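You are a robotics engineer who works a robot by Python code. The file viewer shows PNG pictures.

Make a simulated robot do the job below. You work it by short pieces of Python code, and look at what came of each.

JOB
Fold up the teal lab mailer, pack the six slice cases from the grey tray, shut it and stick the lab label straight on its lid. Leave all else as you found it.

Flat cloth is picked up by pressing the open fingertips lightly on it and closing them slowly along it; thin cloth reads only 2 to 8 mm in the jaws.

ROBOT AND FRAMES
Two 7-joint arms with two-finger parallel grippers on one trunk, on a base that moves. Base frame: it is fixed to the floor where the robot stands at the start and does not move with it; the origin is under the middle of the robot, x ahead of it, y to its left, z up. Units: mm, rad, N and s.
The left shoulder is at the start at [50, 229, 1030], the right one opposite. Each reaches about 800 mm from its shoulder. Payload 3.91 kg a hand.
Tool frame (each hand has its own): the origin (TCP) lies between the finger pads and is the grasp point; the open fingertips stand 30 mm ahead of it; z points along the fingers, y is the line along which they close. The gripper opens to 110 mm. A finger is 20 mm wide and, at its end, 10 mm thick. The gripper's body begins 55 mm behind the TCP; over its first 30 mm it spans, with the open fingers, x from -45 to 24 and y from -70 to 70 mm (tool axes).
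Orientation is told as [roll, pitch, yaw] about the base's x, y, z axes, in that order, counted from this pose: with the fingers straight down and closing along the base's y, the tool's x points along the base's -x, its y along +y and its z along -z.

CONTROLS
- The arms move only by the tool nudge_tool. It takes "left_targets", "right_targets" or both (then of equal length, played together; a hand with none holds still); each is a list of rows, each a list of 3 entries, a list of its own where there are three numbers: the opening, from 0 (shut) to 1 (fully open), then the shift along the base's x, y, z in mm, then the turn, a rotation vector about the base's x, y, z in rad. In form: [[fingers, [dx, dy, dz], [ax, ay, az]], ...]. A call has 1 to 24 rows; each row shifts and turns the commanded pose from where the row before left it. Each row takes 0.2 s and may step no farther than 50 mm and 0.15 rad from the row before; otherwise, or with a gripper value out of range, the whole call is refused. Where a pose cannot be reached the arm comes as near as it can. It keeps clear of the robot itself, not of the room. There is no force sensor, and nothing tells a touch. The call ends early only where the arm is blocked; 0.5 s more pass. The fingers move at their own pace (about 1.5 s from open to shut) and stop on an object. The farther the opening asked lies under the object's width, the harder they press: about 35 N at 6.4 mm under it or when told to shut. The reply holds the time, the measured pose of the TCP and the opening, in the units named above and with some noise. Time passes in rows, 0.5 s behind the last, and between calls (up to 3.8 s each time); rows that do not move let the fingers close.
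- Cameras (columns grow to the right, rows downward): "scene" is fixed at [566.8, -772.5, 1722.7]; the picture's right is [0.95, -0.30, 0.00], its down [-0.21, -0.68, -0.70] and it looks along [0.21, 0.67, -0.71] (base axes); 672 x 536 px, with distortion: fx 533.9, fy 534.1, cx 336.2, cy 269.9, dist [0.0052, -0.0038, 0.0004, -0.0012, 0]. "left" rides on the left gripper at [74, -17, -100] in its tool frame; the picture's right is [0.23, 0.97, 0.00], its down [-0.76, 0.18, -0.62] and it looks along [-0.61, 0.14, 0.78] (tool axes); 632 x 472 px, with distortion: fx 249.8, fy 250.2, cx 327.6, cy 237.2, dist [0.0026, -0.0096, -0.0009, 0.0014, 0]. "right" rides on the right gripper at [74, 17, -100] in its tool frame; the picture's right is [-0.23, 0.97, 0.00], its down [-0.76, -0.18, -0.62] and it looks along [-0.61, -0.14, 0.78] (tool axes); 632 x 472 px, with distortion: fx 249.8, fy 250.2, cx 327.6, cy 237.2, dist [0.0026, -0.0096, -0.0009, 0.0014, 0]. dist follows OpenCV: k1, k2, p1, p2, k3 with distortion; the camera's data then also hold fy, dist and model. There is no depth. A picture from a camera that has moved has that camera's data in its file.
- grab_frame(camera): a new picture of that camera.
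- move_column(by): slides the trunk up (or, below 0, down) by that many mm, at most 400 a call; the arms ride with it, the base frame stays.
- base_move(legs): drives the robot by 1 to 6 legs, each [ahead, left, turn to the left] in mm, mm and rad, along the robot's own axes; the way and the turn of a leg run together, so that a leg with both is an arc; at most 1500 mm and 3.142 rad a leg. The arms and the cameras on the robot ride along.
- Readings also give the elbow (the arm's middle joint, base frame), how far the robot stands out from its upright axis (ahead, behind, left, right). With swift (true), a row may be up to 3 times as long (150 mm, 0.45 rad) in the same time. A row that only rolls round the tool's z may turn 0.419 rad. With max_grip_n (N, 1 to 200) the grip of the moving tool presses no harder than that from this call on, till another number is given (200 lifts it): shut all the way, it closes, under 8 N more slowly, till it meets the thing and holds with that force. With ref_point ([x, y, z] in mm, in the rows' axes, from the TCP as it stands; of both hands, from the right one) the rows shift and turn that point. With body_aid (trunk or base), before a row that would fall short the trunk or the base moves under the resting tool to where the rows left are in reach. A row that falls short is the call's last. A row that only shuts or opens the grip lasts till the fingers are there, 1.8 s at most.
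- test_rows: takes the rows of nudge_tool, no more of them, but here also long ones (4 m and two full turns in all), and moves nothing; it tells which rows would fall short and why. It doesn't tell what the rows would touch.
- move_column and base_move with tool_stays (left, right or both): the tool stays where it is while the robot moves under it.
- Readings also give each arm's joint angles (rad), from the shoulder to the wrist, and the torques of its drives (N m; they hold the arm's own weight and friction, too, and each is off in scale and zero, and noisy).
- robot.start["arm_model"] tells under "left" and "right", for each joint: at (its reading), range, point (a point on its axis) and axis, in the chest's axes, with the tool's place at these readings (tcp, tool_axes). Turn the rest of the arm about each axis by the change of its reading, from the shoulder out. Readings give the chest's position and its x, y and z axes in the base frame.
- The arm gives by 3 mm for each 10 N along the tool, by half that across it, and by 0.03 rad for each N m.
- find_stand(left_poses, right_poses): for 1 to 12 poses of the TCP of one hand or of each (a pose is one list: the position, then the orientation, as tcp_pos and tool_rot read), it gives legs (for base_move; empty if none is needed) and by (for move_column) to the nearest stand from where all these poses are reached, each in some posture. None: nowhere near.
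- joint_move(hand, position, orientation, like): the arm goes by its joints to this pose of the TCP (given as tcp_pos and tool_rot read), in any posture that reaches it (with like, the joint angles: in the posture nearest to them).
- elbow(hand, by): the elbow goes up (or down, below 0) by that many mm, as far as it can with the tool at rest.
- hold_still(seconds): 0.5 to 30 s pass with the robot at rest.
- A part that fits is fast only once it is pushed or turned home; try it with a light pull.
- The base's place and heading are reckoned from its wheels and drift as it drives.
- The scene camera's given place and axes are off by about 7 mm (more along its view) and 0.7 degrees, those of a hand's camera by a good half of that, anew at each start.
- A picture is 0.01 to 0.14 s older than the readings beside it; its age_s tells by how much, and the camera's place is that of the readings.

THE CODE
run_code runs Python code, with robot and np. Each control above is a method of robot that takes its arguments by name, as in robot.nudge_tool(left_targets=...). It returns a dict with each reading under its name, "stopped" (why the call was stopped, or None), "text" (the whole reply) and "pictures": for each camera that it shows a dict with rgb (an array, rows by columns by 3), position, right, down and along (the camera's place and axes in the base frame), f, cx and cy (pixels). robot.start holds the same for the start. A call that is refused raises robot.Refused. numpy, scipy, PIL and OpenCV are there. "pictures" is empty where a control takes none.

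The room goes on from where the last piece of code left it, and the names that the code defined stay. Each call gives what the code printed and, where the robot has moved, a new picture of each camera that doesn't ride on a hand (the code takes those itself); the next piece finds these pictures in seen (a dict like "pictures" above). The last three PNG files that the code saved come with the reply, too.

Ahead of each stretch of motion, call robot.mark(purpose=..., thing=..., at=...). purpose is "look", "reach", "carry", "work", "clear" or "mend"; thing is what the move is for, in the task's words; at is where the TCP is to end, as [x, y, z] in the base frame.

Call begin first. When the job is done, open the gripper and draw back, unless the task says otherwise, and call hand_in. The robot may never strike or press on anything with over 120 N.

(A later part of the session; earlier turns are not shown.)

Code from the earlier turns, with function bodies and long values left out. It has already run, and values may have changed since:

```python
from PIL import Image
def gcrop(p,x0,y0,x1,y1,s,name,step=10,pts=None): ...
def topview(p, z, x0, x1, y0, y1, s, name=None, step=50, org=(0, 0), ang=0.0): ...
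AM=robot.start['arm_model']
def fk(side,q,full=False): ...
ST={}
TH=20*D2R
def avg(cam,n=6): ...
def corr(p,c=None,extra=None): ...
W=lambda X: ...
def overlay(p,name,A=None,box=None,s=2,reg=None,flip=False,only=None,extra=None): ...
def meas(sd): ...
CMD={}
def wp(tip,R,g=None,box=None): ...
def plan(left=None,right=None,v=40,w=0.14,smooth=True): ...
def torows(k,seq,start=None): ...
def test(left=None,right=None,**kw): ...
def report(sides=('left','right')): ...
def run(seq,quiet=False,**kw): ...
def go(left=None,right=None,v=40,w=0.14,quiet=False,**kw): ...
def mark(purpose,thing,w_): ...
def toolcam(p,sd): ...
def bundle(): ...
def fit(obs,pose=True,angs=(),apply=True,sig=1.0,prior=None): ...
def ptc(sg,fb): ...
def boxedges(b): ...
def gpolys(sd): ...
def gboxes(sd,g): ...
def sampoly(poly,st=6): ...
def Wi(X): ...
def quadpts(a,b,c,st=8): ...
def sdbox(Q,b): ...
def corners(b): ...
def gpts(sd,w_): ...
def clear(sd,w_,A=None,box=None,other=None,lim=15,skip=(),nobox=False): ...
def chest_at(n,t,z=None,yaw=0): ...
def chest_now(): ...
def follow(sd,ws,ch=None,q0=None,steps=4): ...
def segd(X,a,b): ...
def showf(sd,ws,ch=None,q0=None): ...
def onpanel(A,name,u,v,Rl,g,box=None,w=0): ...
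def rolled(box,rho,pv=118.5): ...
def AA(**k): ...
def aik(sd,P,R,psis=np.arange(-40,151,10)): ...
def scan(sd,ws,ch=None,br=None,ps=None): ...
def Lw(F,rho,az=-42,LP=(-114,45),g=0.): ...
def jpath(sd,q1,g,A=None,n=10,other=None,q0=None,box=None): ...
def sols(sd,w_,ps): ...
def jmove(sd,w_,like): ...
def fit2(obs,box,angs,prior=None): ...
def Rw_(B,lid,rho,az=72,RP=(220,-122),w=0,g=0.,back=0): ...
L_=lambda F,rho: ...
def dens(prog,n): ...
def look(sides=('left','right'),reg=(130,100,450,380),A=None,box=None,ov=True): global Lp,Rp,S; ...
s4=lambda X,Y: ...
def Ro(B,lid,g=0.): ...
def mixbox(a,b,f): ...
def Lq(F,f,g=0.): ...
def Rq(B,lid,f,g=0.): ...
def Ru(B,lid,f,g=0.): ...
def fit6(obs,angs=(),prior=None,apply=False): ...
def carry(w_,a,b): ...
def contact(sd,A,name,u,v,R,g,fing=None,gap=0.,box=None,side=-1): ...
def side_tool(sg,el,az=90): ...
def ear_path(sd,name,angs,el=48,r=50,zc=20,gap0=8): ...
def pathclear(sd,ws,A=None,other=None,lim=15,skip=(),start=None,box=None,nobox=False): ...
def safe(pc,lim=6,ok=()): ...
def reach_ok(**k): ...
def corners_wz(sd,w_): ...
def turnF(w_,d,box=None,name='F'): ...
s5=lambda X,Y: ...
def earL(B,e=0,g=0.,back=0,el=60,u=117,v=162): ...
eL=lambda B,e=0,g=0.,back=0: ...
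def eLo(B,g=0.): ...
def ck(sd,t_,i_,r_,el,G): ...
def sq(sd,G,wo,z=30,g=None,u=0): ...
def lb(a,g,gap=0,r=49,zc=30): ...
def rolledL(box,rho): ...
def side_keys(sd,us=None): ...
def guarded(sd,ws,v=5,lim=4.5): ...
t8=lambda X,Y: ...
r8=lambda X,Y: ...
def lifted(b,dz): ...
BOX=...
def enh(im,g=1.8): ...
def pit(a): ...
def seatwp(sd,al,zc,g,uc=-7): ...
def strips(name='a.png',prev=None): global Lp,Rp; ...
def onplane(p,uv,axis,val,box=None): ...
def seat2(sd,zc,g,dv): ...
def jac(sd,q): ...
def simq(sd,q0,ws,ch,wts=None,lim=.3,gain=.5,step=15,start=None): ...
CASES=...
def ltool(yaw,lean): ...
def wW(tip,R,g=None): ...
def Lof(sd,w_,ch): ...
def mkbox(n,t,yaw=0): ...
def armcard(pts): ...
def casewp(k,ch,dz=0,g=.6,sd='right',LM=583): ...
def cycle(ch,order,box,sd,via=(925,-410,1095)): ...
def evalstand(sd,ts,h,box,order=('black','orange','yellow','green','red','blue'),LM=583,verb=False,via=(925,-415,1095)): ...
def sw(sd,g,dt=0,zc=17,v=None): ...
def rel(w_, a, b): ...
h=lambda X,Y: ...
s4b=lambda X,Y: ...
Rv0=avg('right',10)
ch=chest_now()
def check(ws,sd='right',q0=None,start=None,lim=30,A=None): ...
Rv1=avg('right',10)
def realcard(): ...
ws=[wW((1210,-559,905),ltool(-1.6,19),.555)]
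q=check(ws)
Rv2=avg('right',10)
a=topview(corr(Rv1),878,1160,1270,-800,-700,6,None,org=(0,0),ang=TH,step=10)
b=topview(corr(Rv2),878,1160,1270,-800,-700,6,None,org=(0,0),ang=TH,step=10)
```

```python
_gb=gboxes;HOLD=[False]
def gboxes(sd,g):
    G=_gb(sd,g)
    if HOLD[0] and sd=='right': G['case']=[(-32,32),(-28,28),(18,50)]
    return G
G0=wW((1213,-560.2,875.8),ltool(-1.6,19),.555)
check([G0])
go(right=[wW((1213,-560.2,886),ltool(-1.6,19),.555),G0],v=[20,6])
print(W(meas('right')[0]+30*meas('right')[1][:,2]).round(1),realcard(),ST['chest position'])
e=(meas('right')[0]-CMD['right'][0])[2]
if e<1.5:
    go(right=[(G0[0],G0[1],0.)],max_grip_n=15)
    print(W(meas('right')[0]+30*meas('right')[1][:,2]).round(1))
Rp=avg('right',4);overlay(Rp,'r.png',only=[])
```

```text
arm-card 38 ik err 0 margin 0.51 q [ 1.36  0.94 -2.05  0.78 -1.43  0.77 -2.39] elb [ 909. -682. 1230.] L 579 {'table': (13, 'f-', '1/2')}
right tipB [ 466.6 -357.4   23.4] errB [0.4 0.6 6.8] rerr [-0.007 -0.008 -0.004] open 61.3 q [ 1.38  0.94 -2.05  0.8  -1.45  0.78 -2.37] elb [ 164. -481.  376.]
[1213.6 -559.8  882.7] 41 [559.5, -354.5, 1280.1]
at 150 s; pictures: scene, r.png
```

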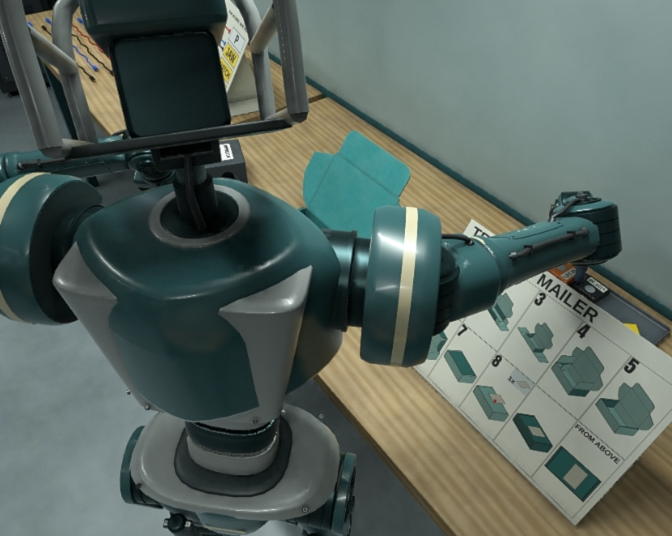

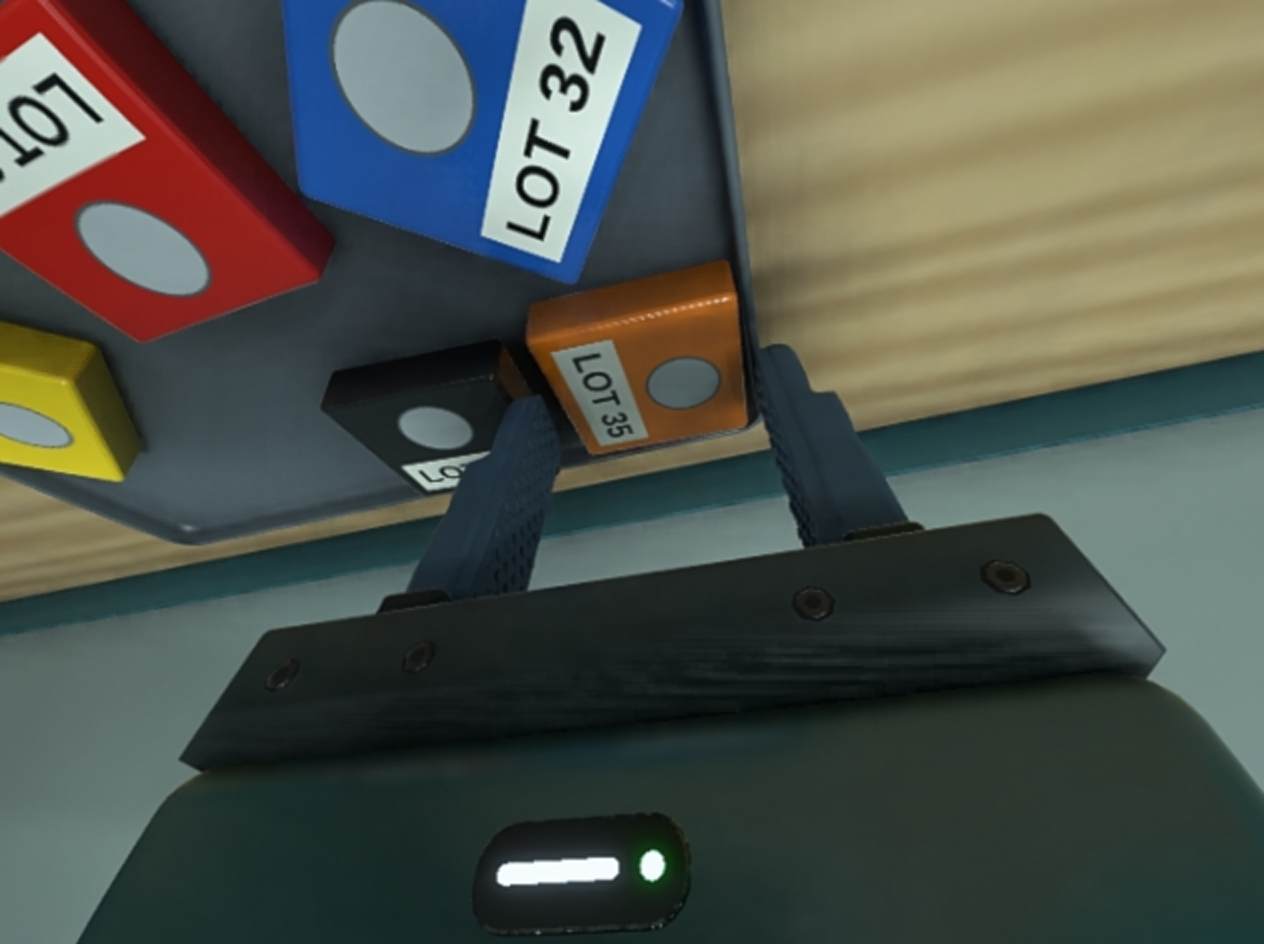

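```python
Rv3=avg('right',10)
a=topview(corr(Rv3),879,1170,1260,-640,-505,8,None,org=(0,0),ang=TH,step=10);Image.fromarray(enh(a,1.8)).save('a.png')
gcrop(enh(Rv3['rgb'],2.2),230,150,310,240,10,'r.png');print(ST['right_joint torques'])
```

```text
[6.6, 1.55, 2.38, -0.59, 0.3, -0.37, 0.19]
at 150 s; pictures: a.png, r.png
```

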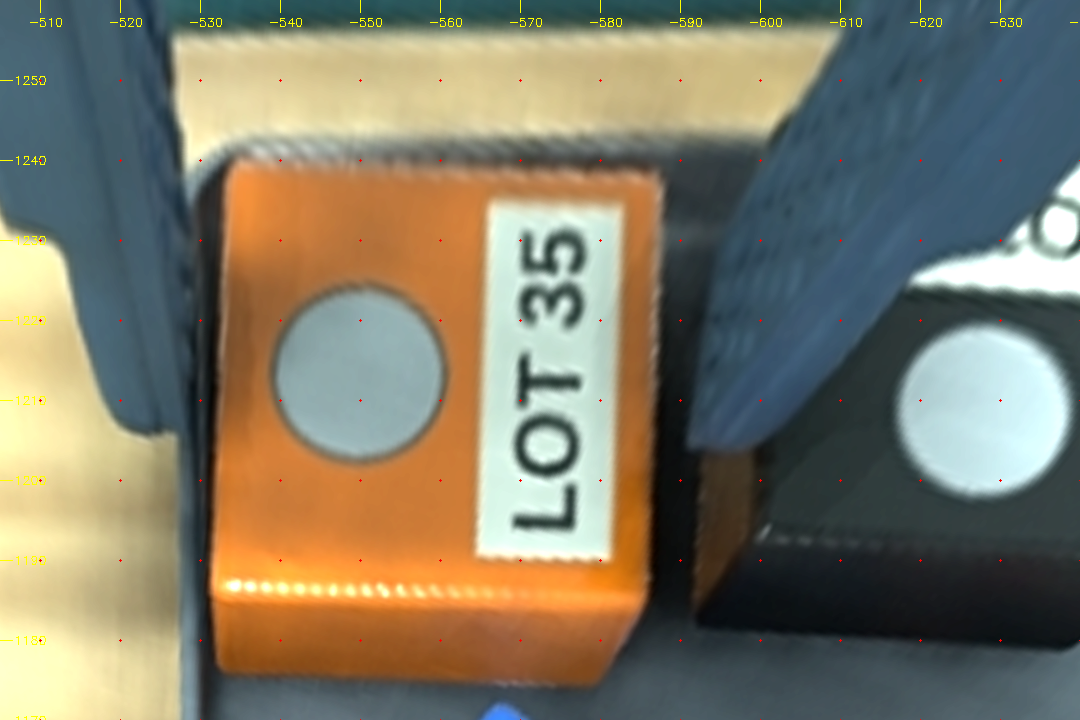

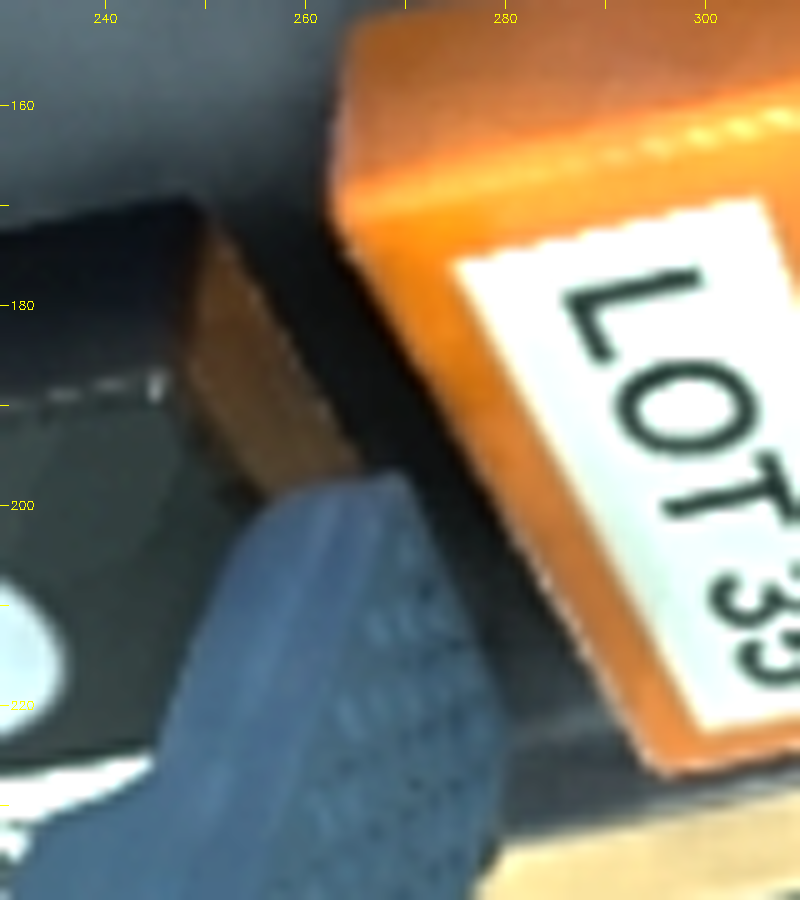

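```python
R_=ltool(-1.6,19);G0=wW((1212,-559.3,875.8),R_,.518)
mark('mend','orange slice case',G0)
go(right=[wW((1212,-560,885),R_,.555),wW((1212,-559.3,885),R_,.518),None,G0],v=[10,10,10,5])
print(W(meas('right')[0]+30*meas('right')[1][:,2]).round(1),realcard())
e=(meas('right')[0]-CMD['right'][0])[2]
if e<2:
    mark('reach','orange slice case',G0)
    go(right=[(G0[0],G0[1],0.)],max_grip_n=15)
    print(W(meas('right')[0]+30*meas('right')[1][:,2]).round(1))
Rp=avg('right',4);overlay(Rp,'r.png',only=[])
```

```text
right tipB [ 465.9 -355.7   16.1] errB [ 0.9  1.3 -0.4] rerr [-0.003 -0.001 -0.002] open 57.4 q [ 1.36  0.94 -2.05  0.79 -1.44  0.78 -2.37] elb [ 162. -480.  371.]
[1212.9 -558.1  875.4] 38
right tipB [ 465.9 -355.7   16. ] errB [ 0.9  1.3 -0.5] rerr [-0.003 -0.001 -0.002] open 55.4 q [ 1.36  0.94 -2.05  0.79 -1.44  0.78 -2.37] elb [ 162. -480.  371.]
[1212.9 -558.1  875.3]
at 152 s; pictures: scene, r.png
```

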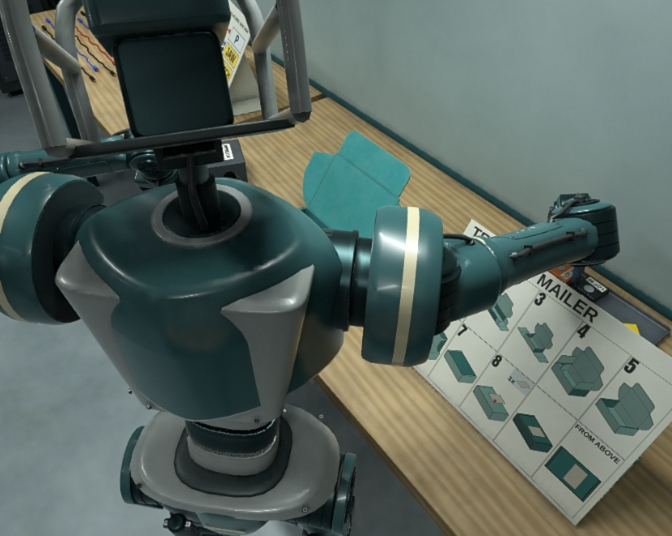

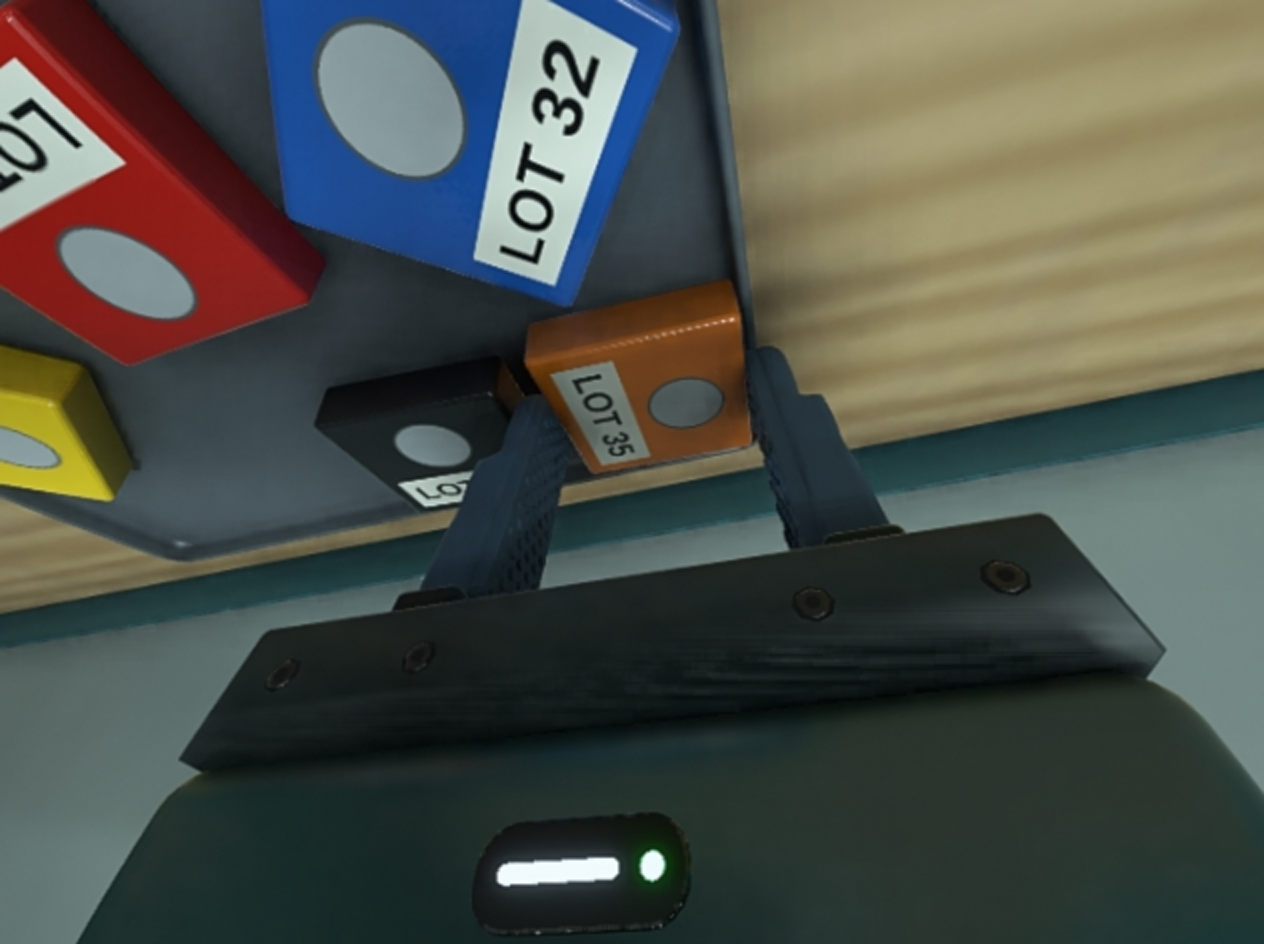

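```python
def place_wps(u,v,z,lean,g=0.):
    return [wW((940,-420,1135),ltool(0,lean),g),wp([u-25,v-10,170],pit(lean),g),wp([u,v,z+45],pit(lean),g),wp([u,v,z+8],pit(lean),g),wp([u,v,z],pit(lean),g)]
HOLD[0]=True
P=place_wps(32,-40,16,19)
up=wW((1206,-559,915),R_,0.)
check([up,wW((1150,-540,1020),R_,0.)]+P,lim=25)
mark('carry','orange slice case',P[-1])
go(right=[None,up],v=20)
Rp=avg('right',4);overlay(Rp,'r.png',only=[])
```

```text
arm-card 53 ik err 0 margin 0.44 q [ 1.48  0.17 -2.11  1.53 -1.93  1.23 -0.81] elb [ 844. -455. 1243.] L 561 {'table': (-14, 'case', '60/61'), 'B': (8, 'case', '56/61'), 'lid': (14, 'case', '55/61'), 'floor': (-11, 'case', '60/61'), 'tR': (22, 'body', '60/61'), 'iR': (22, 'body', '60/61')}
right tipB [ 459.3 -355.7   56.1] errB [0.3 1.1 0.4] rerr [-0.003 -0.001 -0.002] open 55.3 q [ 1.51  1.02 -2.11  0.96 -1.52  0.83 -2.29] elb [ 165. -501.  400.]
at 153 s; pictures: scene, r.png
```

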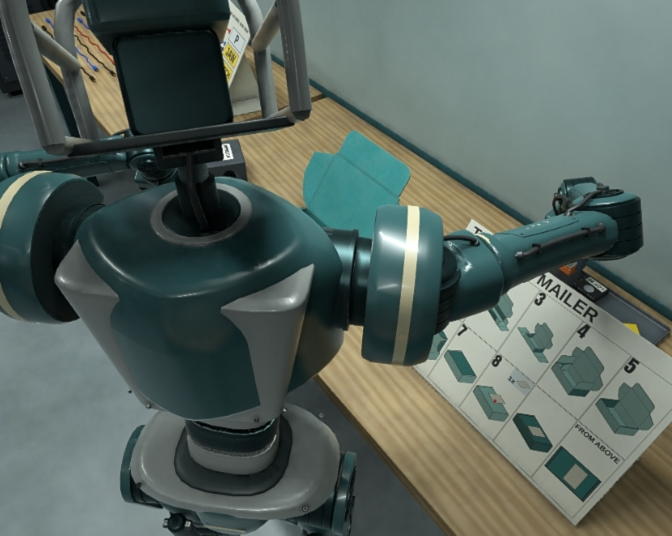

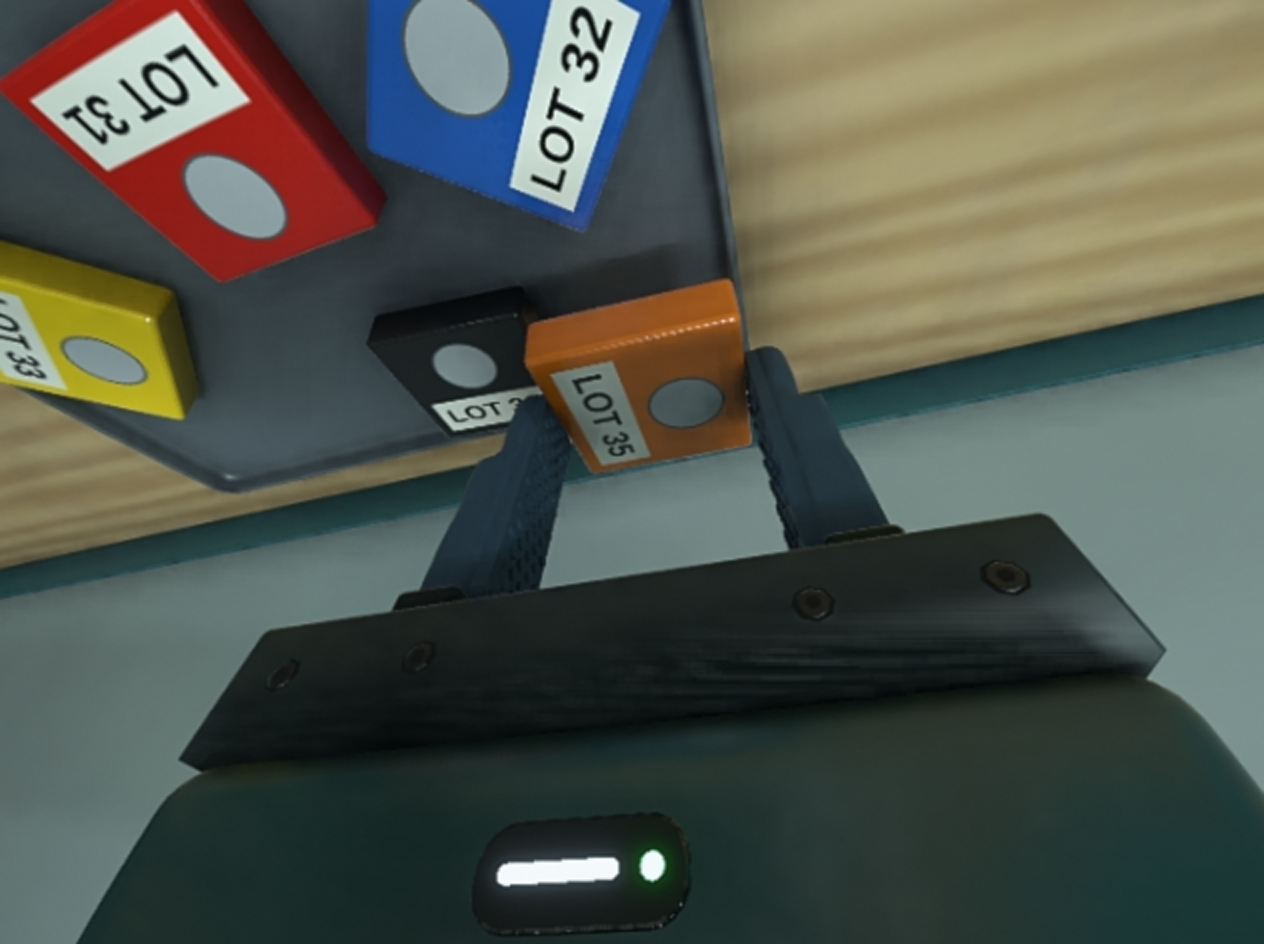

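```python
go(right=[wW((1150,-540,1020),R_,0.),P[0],P[1],wp([24,-42,105],pit(19),0.)],v=42)
print(realcard(),ST['chest position'])
Rp=avg('right',6);overlay(Rp,'r.png');Lp=avg('left',4);overlay(Lp,'l.png')
```

```text
right tipB [ 24.3 -40.5 104.2] errB [ 0.3  1.7 -0.9] rerr [-0.006 -0.002 -0.   ] open 55.3 q [ 1.68  0.21 -2.04  1.69 -1.78  1.35 -0.81] elb [ 109. -265.  440.]
123 [562.4, -354.1, 1278.2]
at 157 s; pictures: scene, r.png, l.png
```

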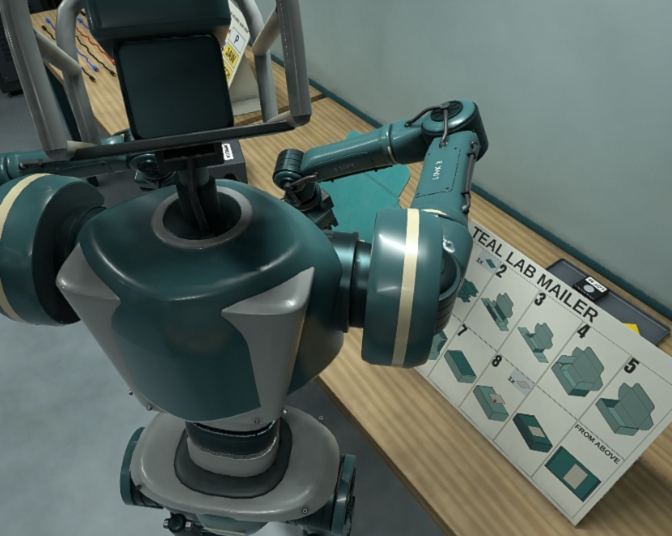

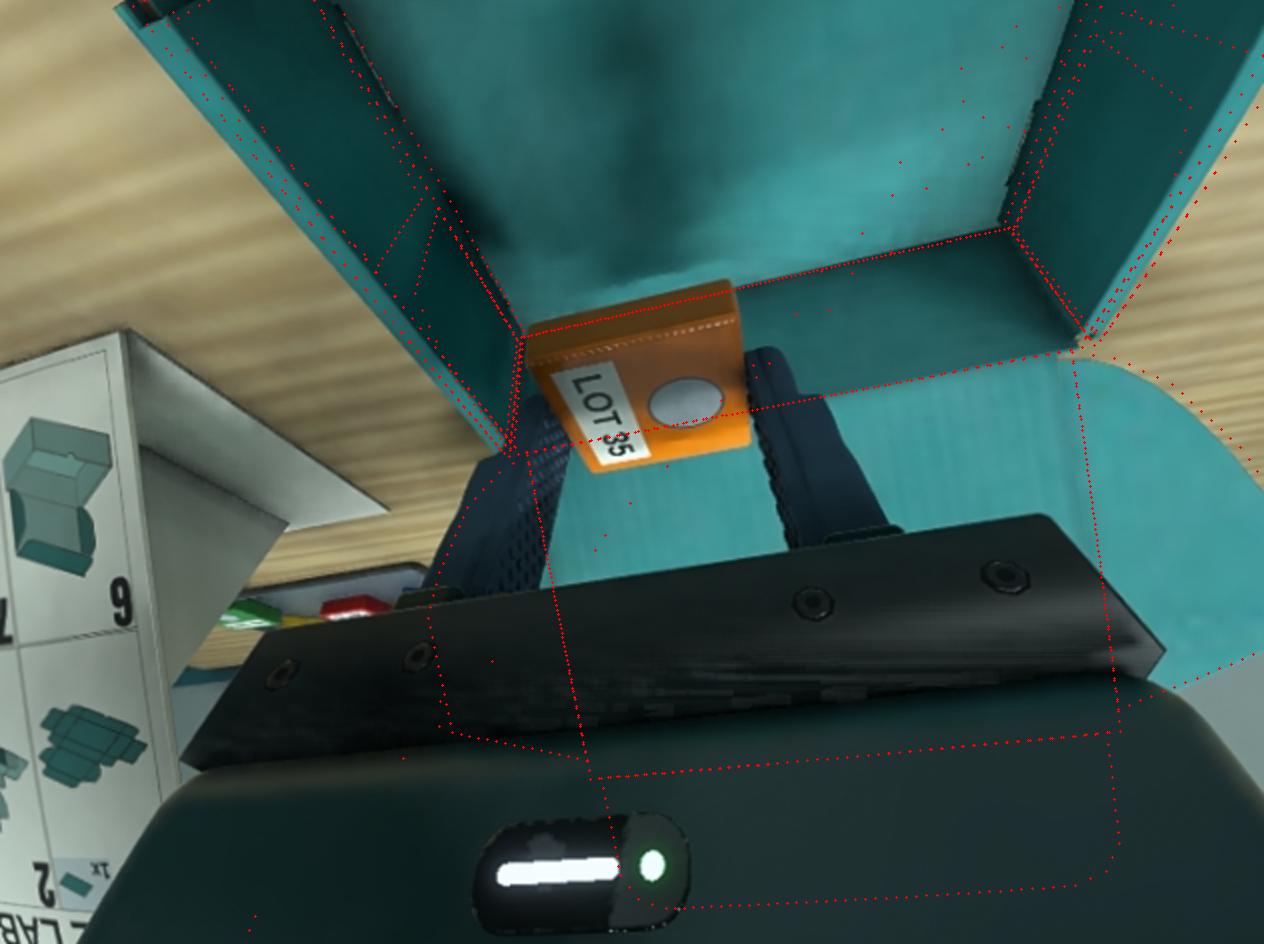

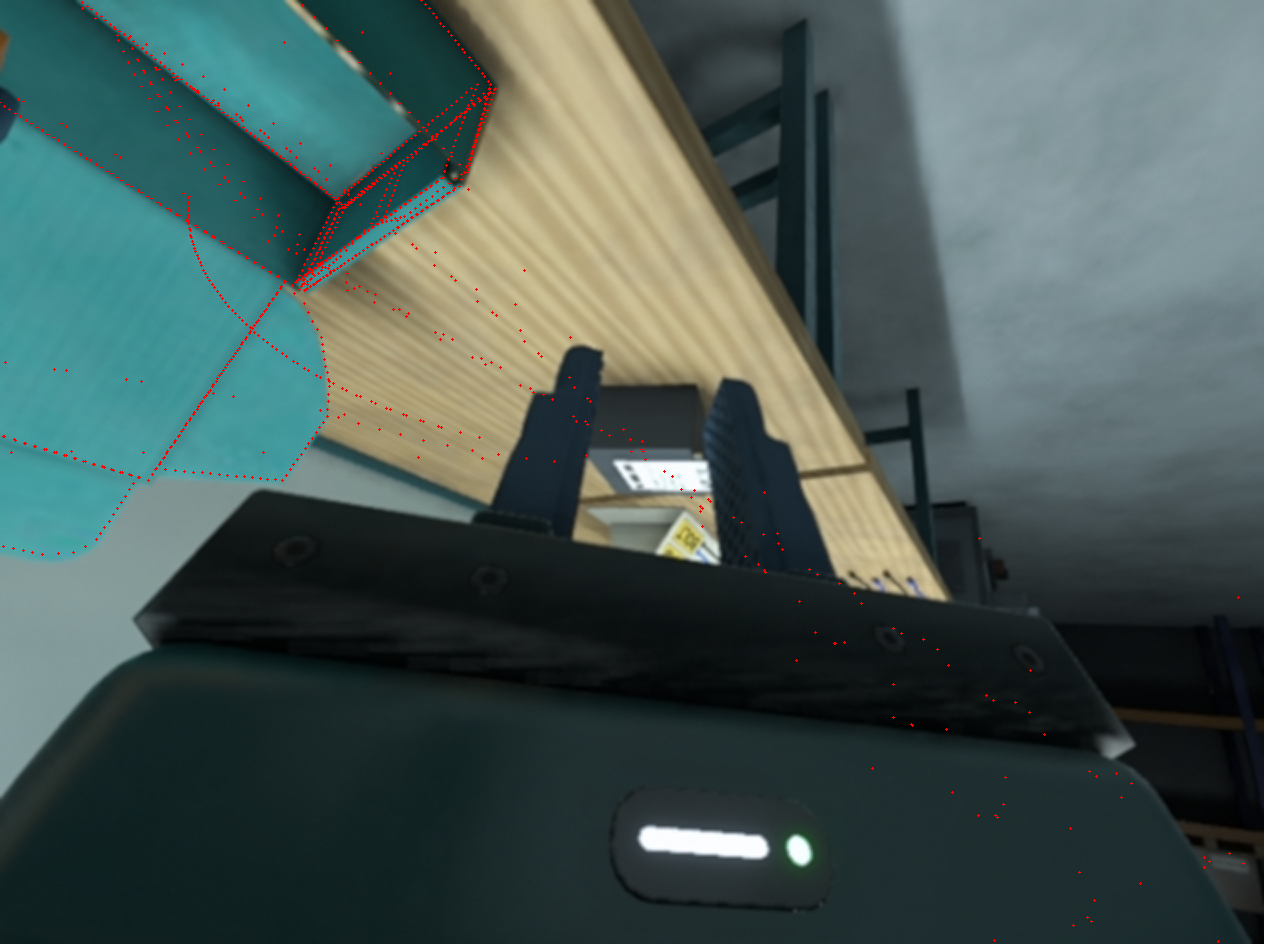

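```python
BOX['p']=BOX['p']+BOX['R']@np.array([0,-1.5,0])
simq.__defaults__=(None,.44,.5,15,None)
go(right=[wp([32,-41,40],pit(19),0.),wp([32,-41,22],pit(19),0.),wp([32,-41,16.2],pit(19),0.)],v=[35,18,6])
HOLD[0]=False
def back_wps(u,v,z,lean,g=.62):
    return [wp([u,v,z],pit(lean),g),wp([u-3,v,z+40],pit(lean),g),wp([u-25,v-15,170],pit(lean),g),wW((940,-420,1135),ltool(0,12),g)]
Rk=ltool(-3,19)
Bk=back_wps(32,-41,16.2,19);ws=Bk+[wW((1160,-580,1010),Rk,.62),wW((1212,-629,905),Rk,.62)]
q=check(ws[1:],start=ws[0],lim=25);check([wW((1216,-629,868.5),Rk,.62)],q0=q,start=ws[-1])
mark('clear','orange slice case',Bk[2])
go(right=Bk[:3],v=[30,25,45],quiet=True)
Rp=avg('right',4);overlay(Rp,'a.png',only=[])
mark('reach','black slice case',wW((1216,-629,868.5),Rk))
go(right=ws[3:],v=[45,45,35])
print(realcard());Rp=avg('right',8);overlay(Rp,'r.png',only=[])
def tray(p,name='b.png',reg=(1030,1270,-810,-510)):
    a=topview(corr(p),879,*reg,4,None,org=(0,0),ang=TH,step=10)
    Image.fromarray(enh(a,1.5)).save(name)
tray(Rp)
```

```text
right tipB [ 32.8 -42.7  16.8] errB [ 0.7 -1.6  0.5] rerr [-0.006 -0.003 -0.   ] open 55.3 q [ 1.52  0.15 -2.15  1.55 -1.9   1.2  -0.79] elb [  95. -250.  396.]
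arm-card 61 ik err 0 margin 0.42 q [ 1.48  1.14 -2.11  0.95 -1.46  0.79 -2.42] elb [ 901. -739. 1255.] L 561 {'floor': (25, 'f-', '0/59'), 'tR': (22, 'F-', '0/59'), 'iR': (22, 'F-', '0/59')}
arm-card 38 ik err 0 margin 0.48 q [ 1.35  1.06 -2.09  0.81 -1.35  0.72 -2.49] elb [ 904. -718. 1232.] L 577 {'table': (5, 'f+', '2/3')}
right tipB [ 466.4 -425.1   45.8] errB [1.  0.1 0.1] rerr [-0.001  0.002 -0.003] open 68.3 q [ 1.45  1.13 -2.08  0.93 -1.46  0.79 -2.43] elb [ 155. -534.  396.]
61
at 164 s; pictures: scene, a.png, r.png, b.png
```

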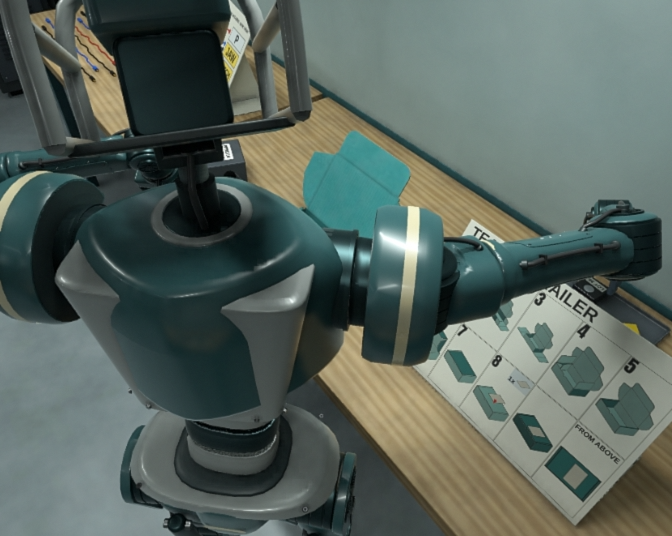

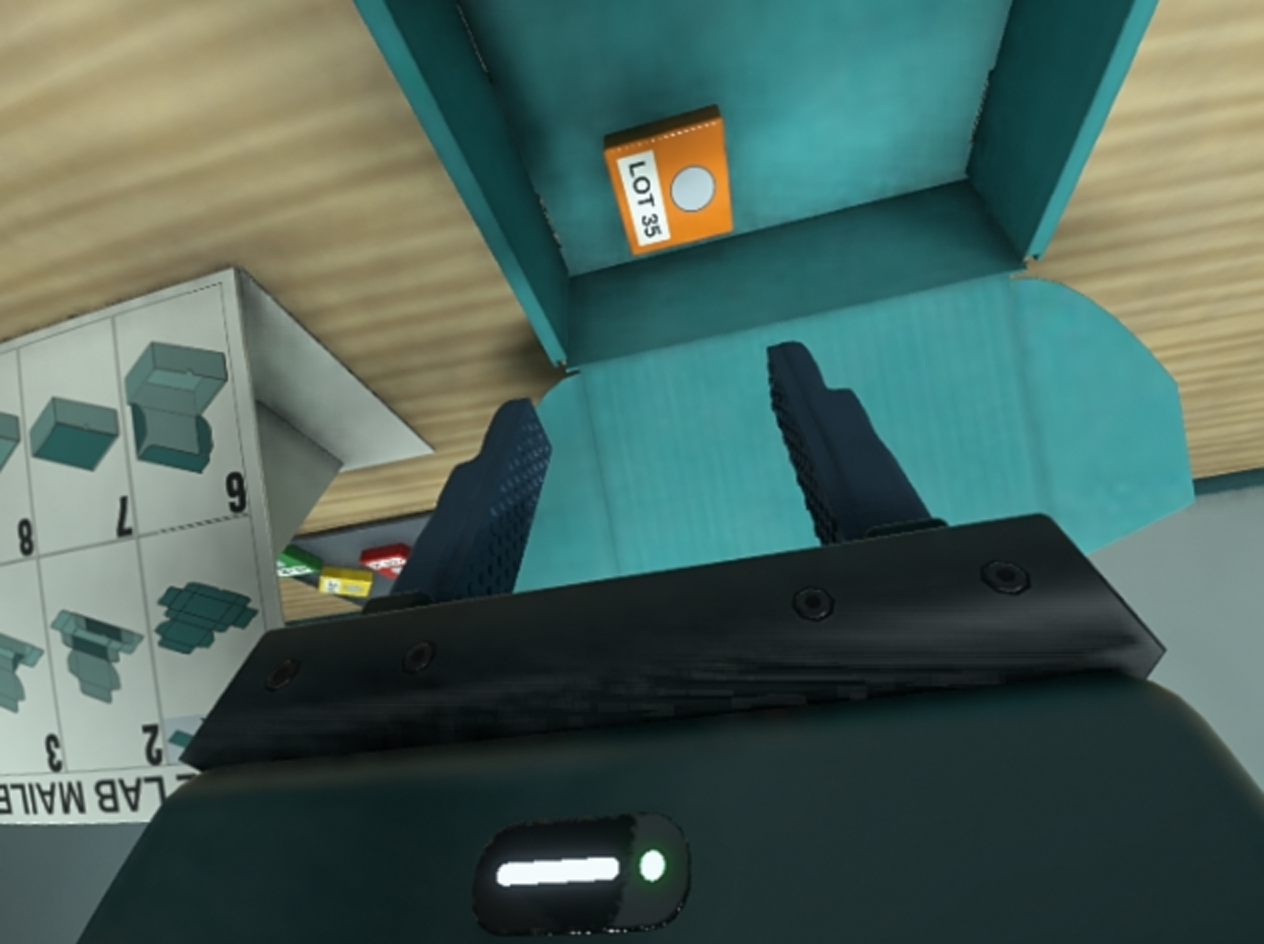

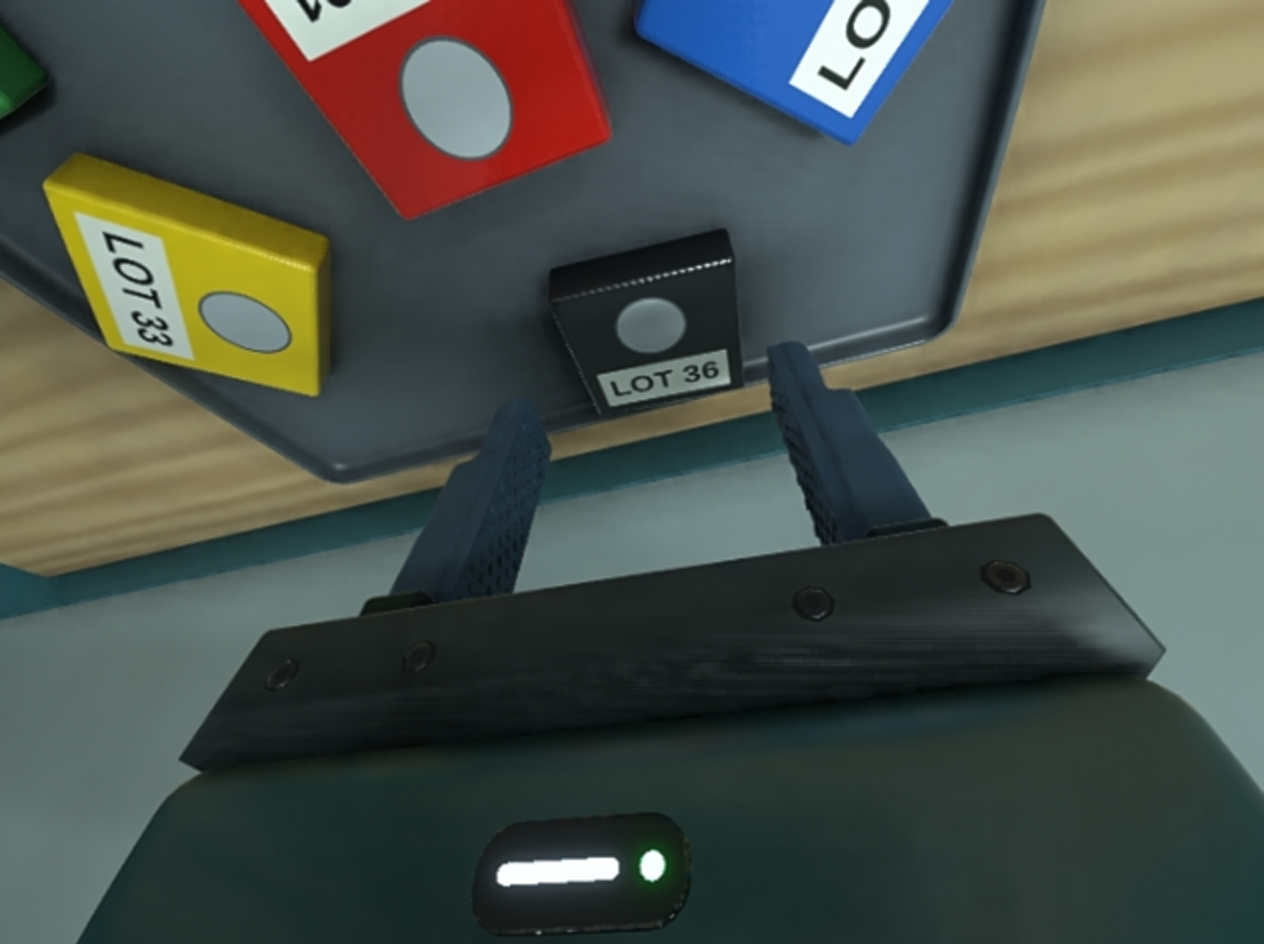

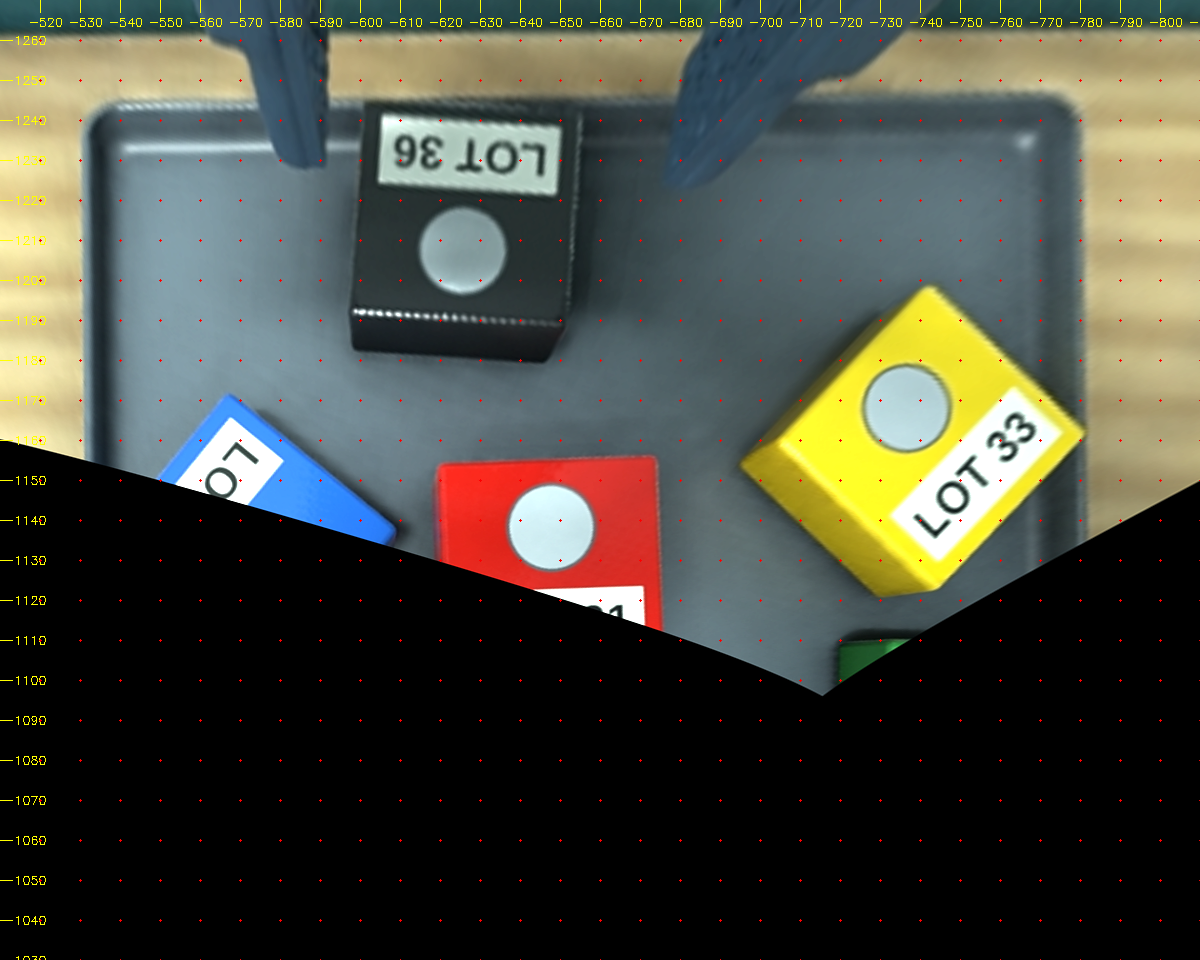

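```python
def okpath(ws,q0=None,start=None,ok=('floor','table','B','lid')):
    o=simq('right',q0 if q0 is not None else ST['right_joint angles'],ws,chest_now(),step=20)
    c=min(armcard(x[2]) for x in o);e=max(x[3] for x in o);pc=pathclear('right',ws,lim=25,start=start)
    print('  arm-card',round(c),'ik',round(e),pc);assert c>25 and e<2 and safe(pc,6,ok);return o[-1][1]
def pickcase(name,tip,yaw,lean,g=.62):
    R_=ltool(yaw,lean);n,t,z=tip;G0=wW(tip,R_,g);ws=[wW((n,t,z+12),R_,g),G0];okpath(ws)
    mark('reach',name+' slice case',G0);go(right=ws,v=[25,7],quiet=True)
    e=(meas('right')[0]-CMD['right'][0])[2];print('  grasp at',W(meas('right')[0]+30*meas('right')[1][:,2]).round(1),'card',realcard());assert e<2
    go(right=[(G0[0],G0[1],0.)],max_grip_n=15,quiet=True)
    if ST['right_opening']>56: go(right=[None],quiet=True)
    print('  opening',ST['right_opening']);assert 53<ST['right_opening']<56.5
def placecase(name,tip,yaw,lean,slot,mid):
    R_=ltool(yaw,lean);n,t,z=tip;u,v,dz=slot;zb=z-859.3-.3+dz;HOLD[0]=True
    ws=[wW((n-2,t,z+30),R_,0.),wW(mid,ltool(yaw*.7,lean),0.),wW((940,-420,1135),ltool(yaw*.25,lean),0.),wp([u-15,v-10,175],pit(lean),0.),wp([u,v,zb+70],pit(lean),0.),wp([u,v,zb+7],pit(lean),0.),wp([u,v,zb],pit(lean),0.)]
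    okpath(ws);mark('carry',name+' slice case',ws[-1]);go(right=ws,v=[25,42,45,45,40,25,7]);HOLD[0]=False
    assert 53<ST['right_opening']<56.5
    Bk=back_wps(u,v,zb,lean)[:3];mark('clear',name+' slice case',Bk[-1]);return Bk
def nextcase(Bk,name,pre,yaw,lean,mid,g=.62):
    ws=[wW((940,-420,1135),ltool(yaw*.25,max(lean,6)),g),wW(mid,ltool(yaw*.8,lean),g),wW(pre,ltool(yaw,lean),g)]
    okpath(Bk[1:]+ws,start=Bk[0])
    go(right=Bk,v=[30,25,45],quiet=True);p=avg('right',4);overlay(p,'a.png',only=[])
    mark('reach',name+' slice case',ws[-1]);go(right=ws,v=[45,45,35]);print('  card',realcard())
    global Rp;Rp=avg('right',8);tray(Rp)
tip=(1215,-627,868.5)
pickcase('black',tip,-3.3,19)
Bk=placecase('black',tip,-3.3,19,(31,41,0),(1160,-580,1010))
nextcase(Bk,'blue',(1138,-574,915),-39,0,(1100,-530,1030))
```

```text
arm-card 38 ik 0 {'table': (5, 'f+', '2/3')}
  grasp at [1215.  -627.7  867.7] card 37
  opening 55.3
  arm-card 58 ik 0 {'table': (-14, 'case', '65/67'), 'card': (25, 'cam', '20/67'), 'tuck': (18, 'case', '38/67'), 'lid': (10, 'case', '60/67'), 'B': (8, 'case', '66/67'), 'floor': (-16, 'case', '66/67'), 'tL': (17, 'body', '66/67'), 'iL': (17, 'body', '66/67'), 'F': (22, 'cam', '66/67'), 'eFL': (23, 'body', '66/67'), 'sL': (23, 'body', '66/67')}
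right tipB [31.7 41.1  8.5] errB [ 0.4  0.2 -0.5] rerr [-0.005 -0.007 -0.003] open 55.3 q [ 1.38 -0.05 -2.03  1.09 -1.86  1.25 -1.03] elb [  46. -212.  353.]
  arm-card 62 ik 0 {'floor': (18, 'f-', '0/58'), 'tL': (22, 'F+', '0/58'), 'iL': (22, 'F+', '0/58'), 'table': (18, 'f+', '0/58')}
right tipB [ 392.  -372.4   58.2] errB [ 1.1 -1.8  2.5] rerr [-0.001  0.005  0.001] open 68.3 q [ 1.43  1.09 -1.91  0.96 -1.35  1.16 -1.82] elb [ 159. -519.  394.]
  card 63
at 179 s; pictures: scene, a.png, b.png
```

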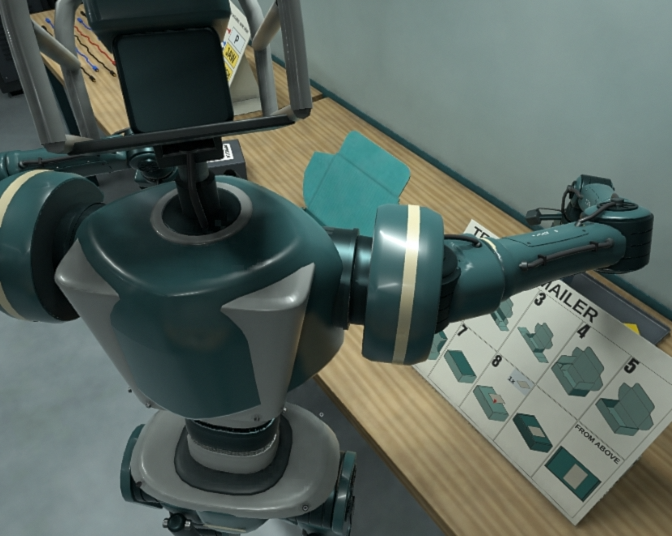

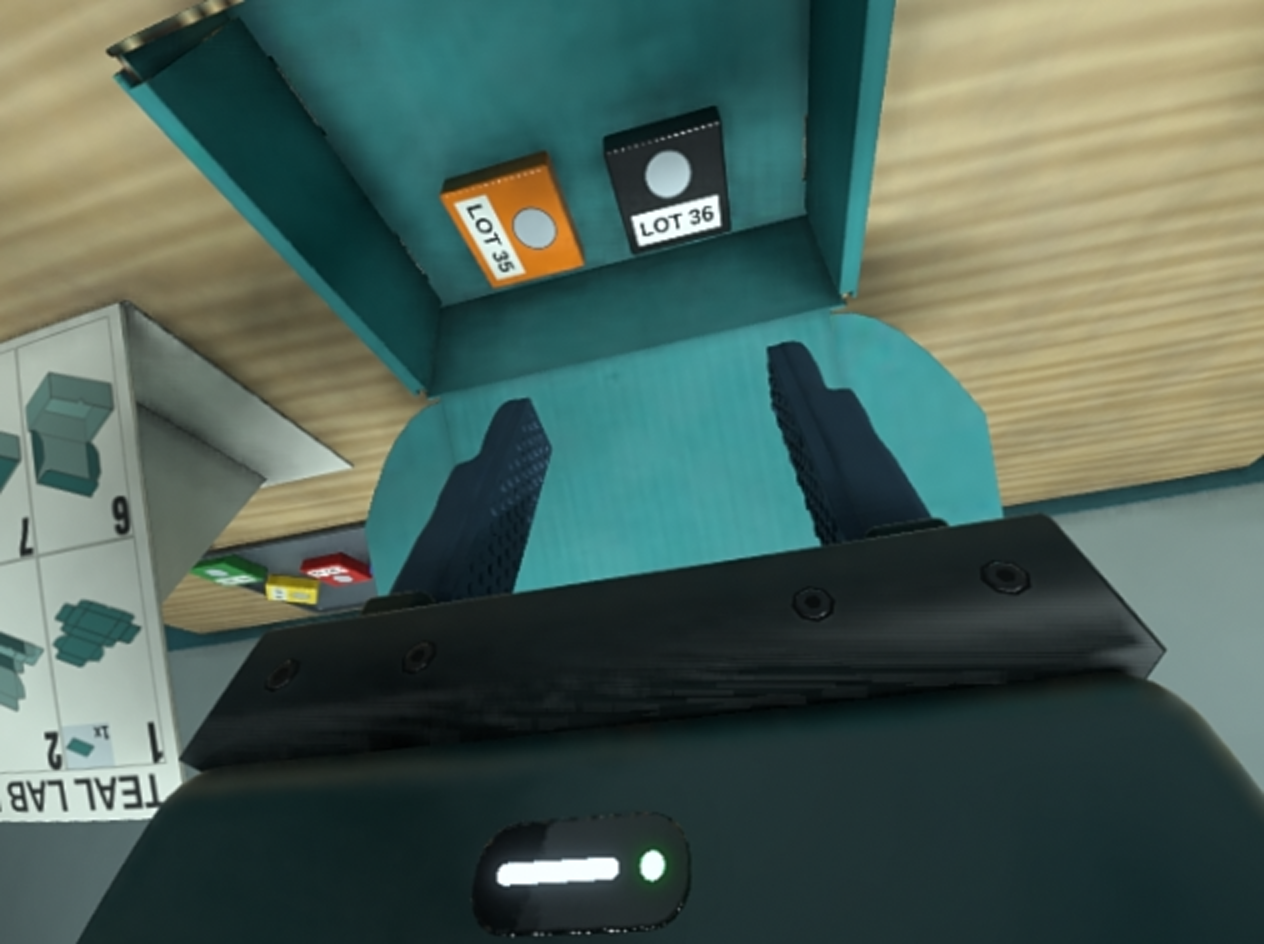

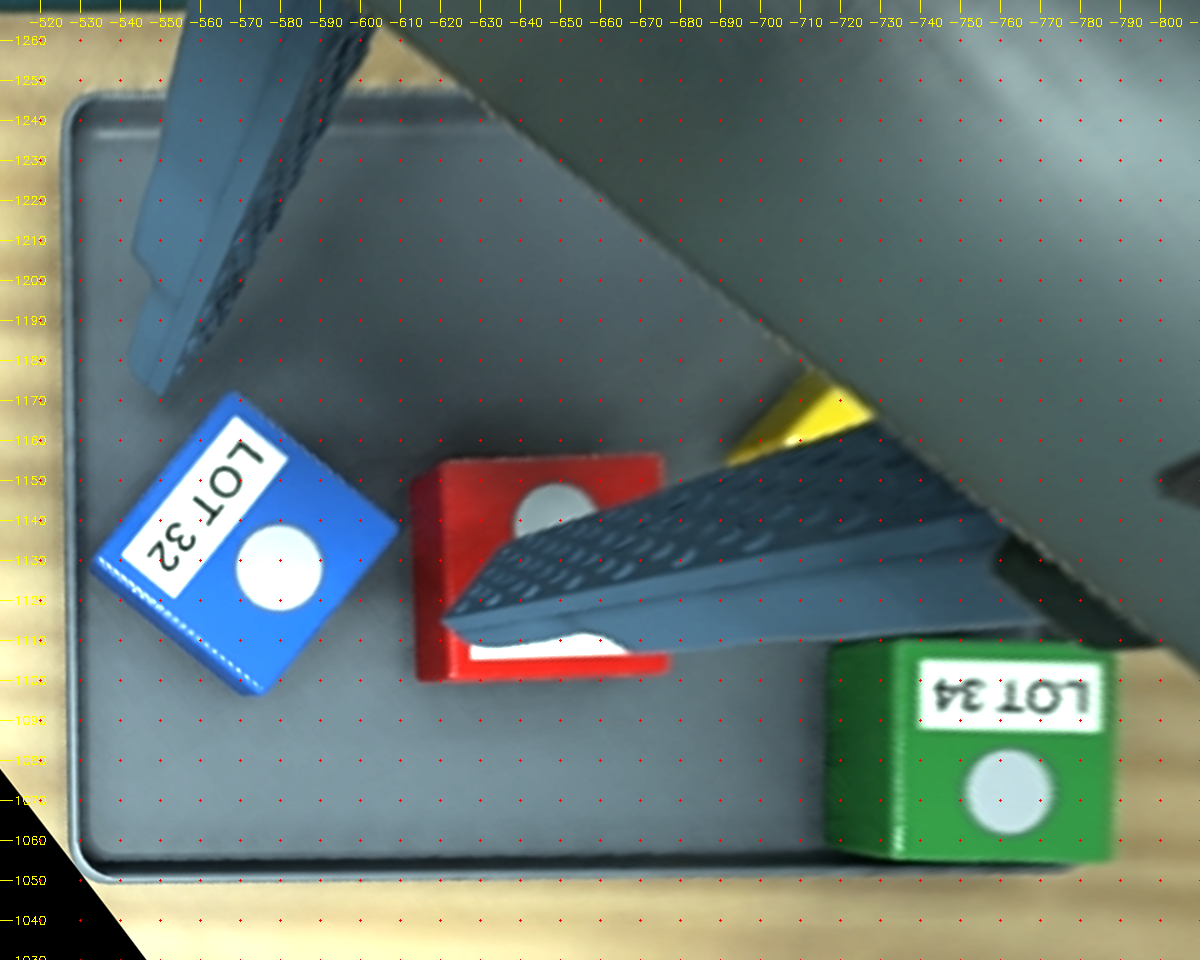

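```python
tip=(1137,-573.7,867)
pickcase('blue',tip,-39.6,0,g=.575)
Bk=placecase('blue',tip,-39.6,0,(-22,41,0),(1100,-530,1030))
nextcase(Bk,'red',(1127,-648,915),1.7,0,(1100,-580,1030))
```

```text
arm-card 37 ik 0 {'table': (7, 'f-', '3/4')}
  grasp at [1137.6 -573.2  866.6] card 36
  opening 55.2
  arm-card 54 ik 0 {'table': (-13, 'case', '64/65'), 'floor': (-14, 'case', '64/65'), 'F': (22, 'case', '63/65'), 'tL': (25, 'body', '64/65'), 'iL': (25, 'body', '64/65')}
right tipB [-21.2  40.4   6.3] errB [ 0.7 -0.6 -1.1] rerr [-0.001 -0.003 -0.003] open 55.1 q [ 1.34  0.01 -1.92  1.09 -1.62  1.15 -1.21] elb [  55. -224.  350.]
  arm-card 70 ik 0 {'floor': (19, 'f+', '0/63'), 'tL': (22, 'F+', '0/63'), 'iL': (22, 'F+', '0/63'), 'table': (20, 'f+', '0/63')}
right tipB [ 379.6 -445.8   56.3] errB [-0.9 -1.1  0.6] rerr [-0.002  0.004  0.001] open 67.9 q [ 1.45  1.27 -1.96  1.08 -1.35  1.12 -2.61] elb [ 142. -575.  406.]
  card 69
at 195 s; pictures: scene, a.png, b.png
```

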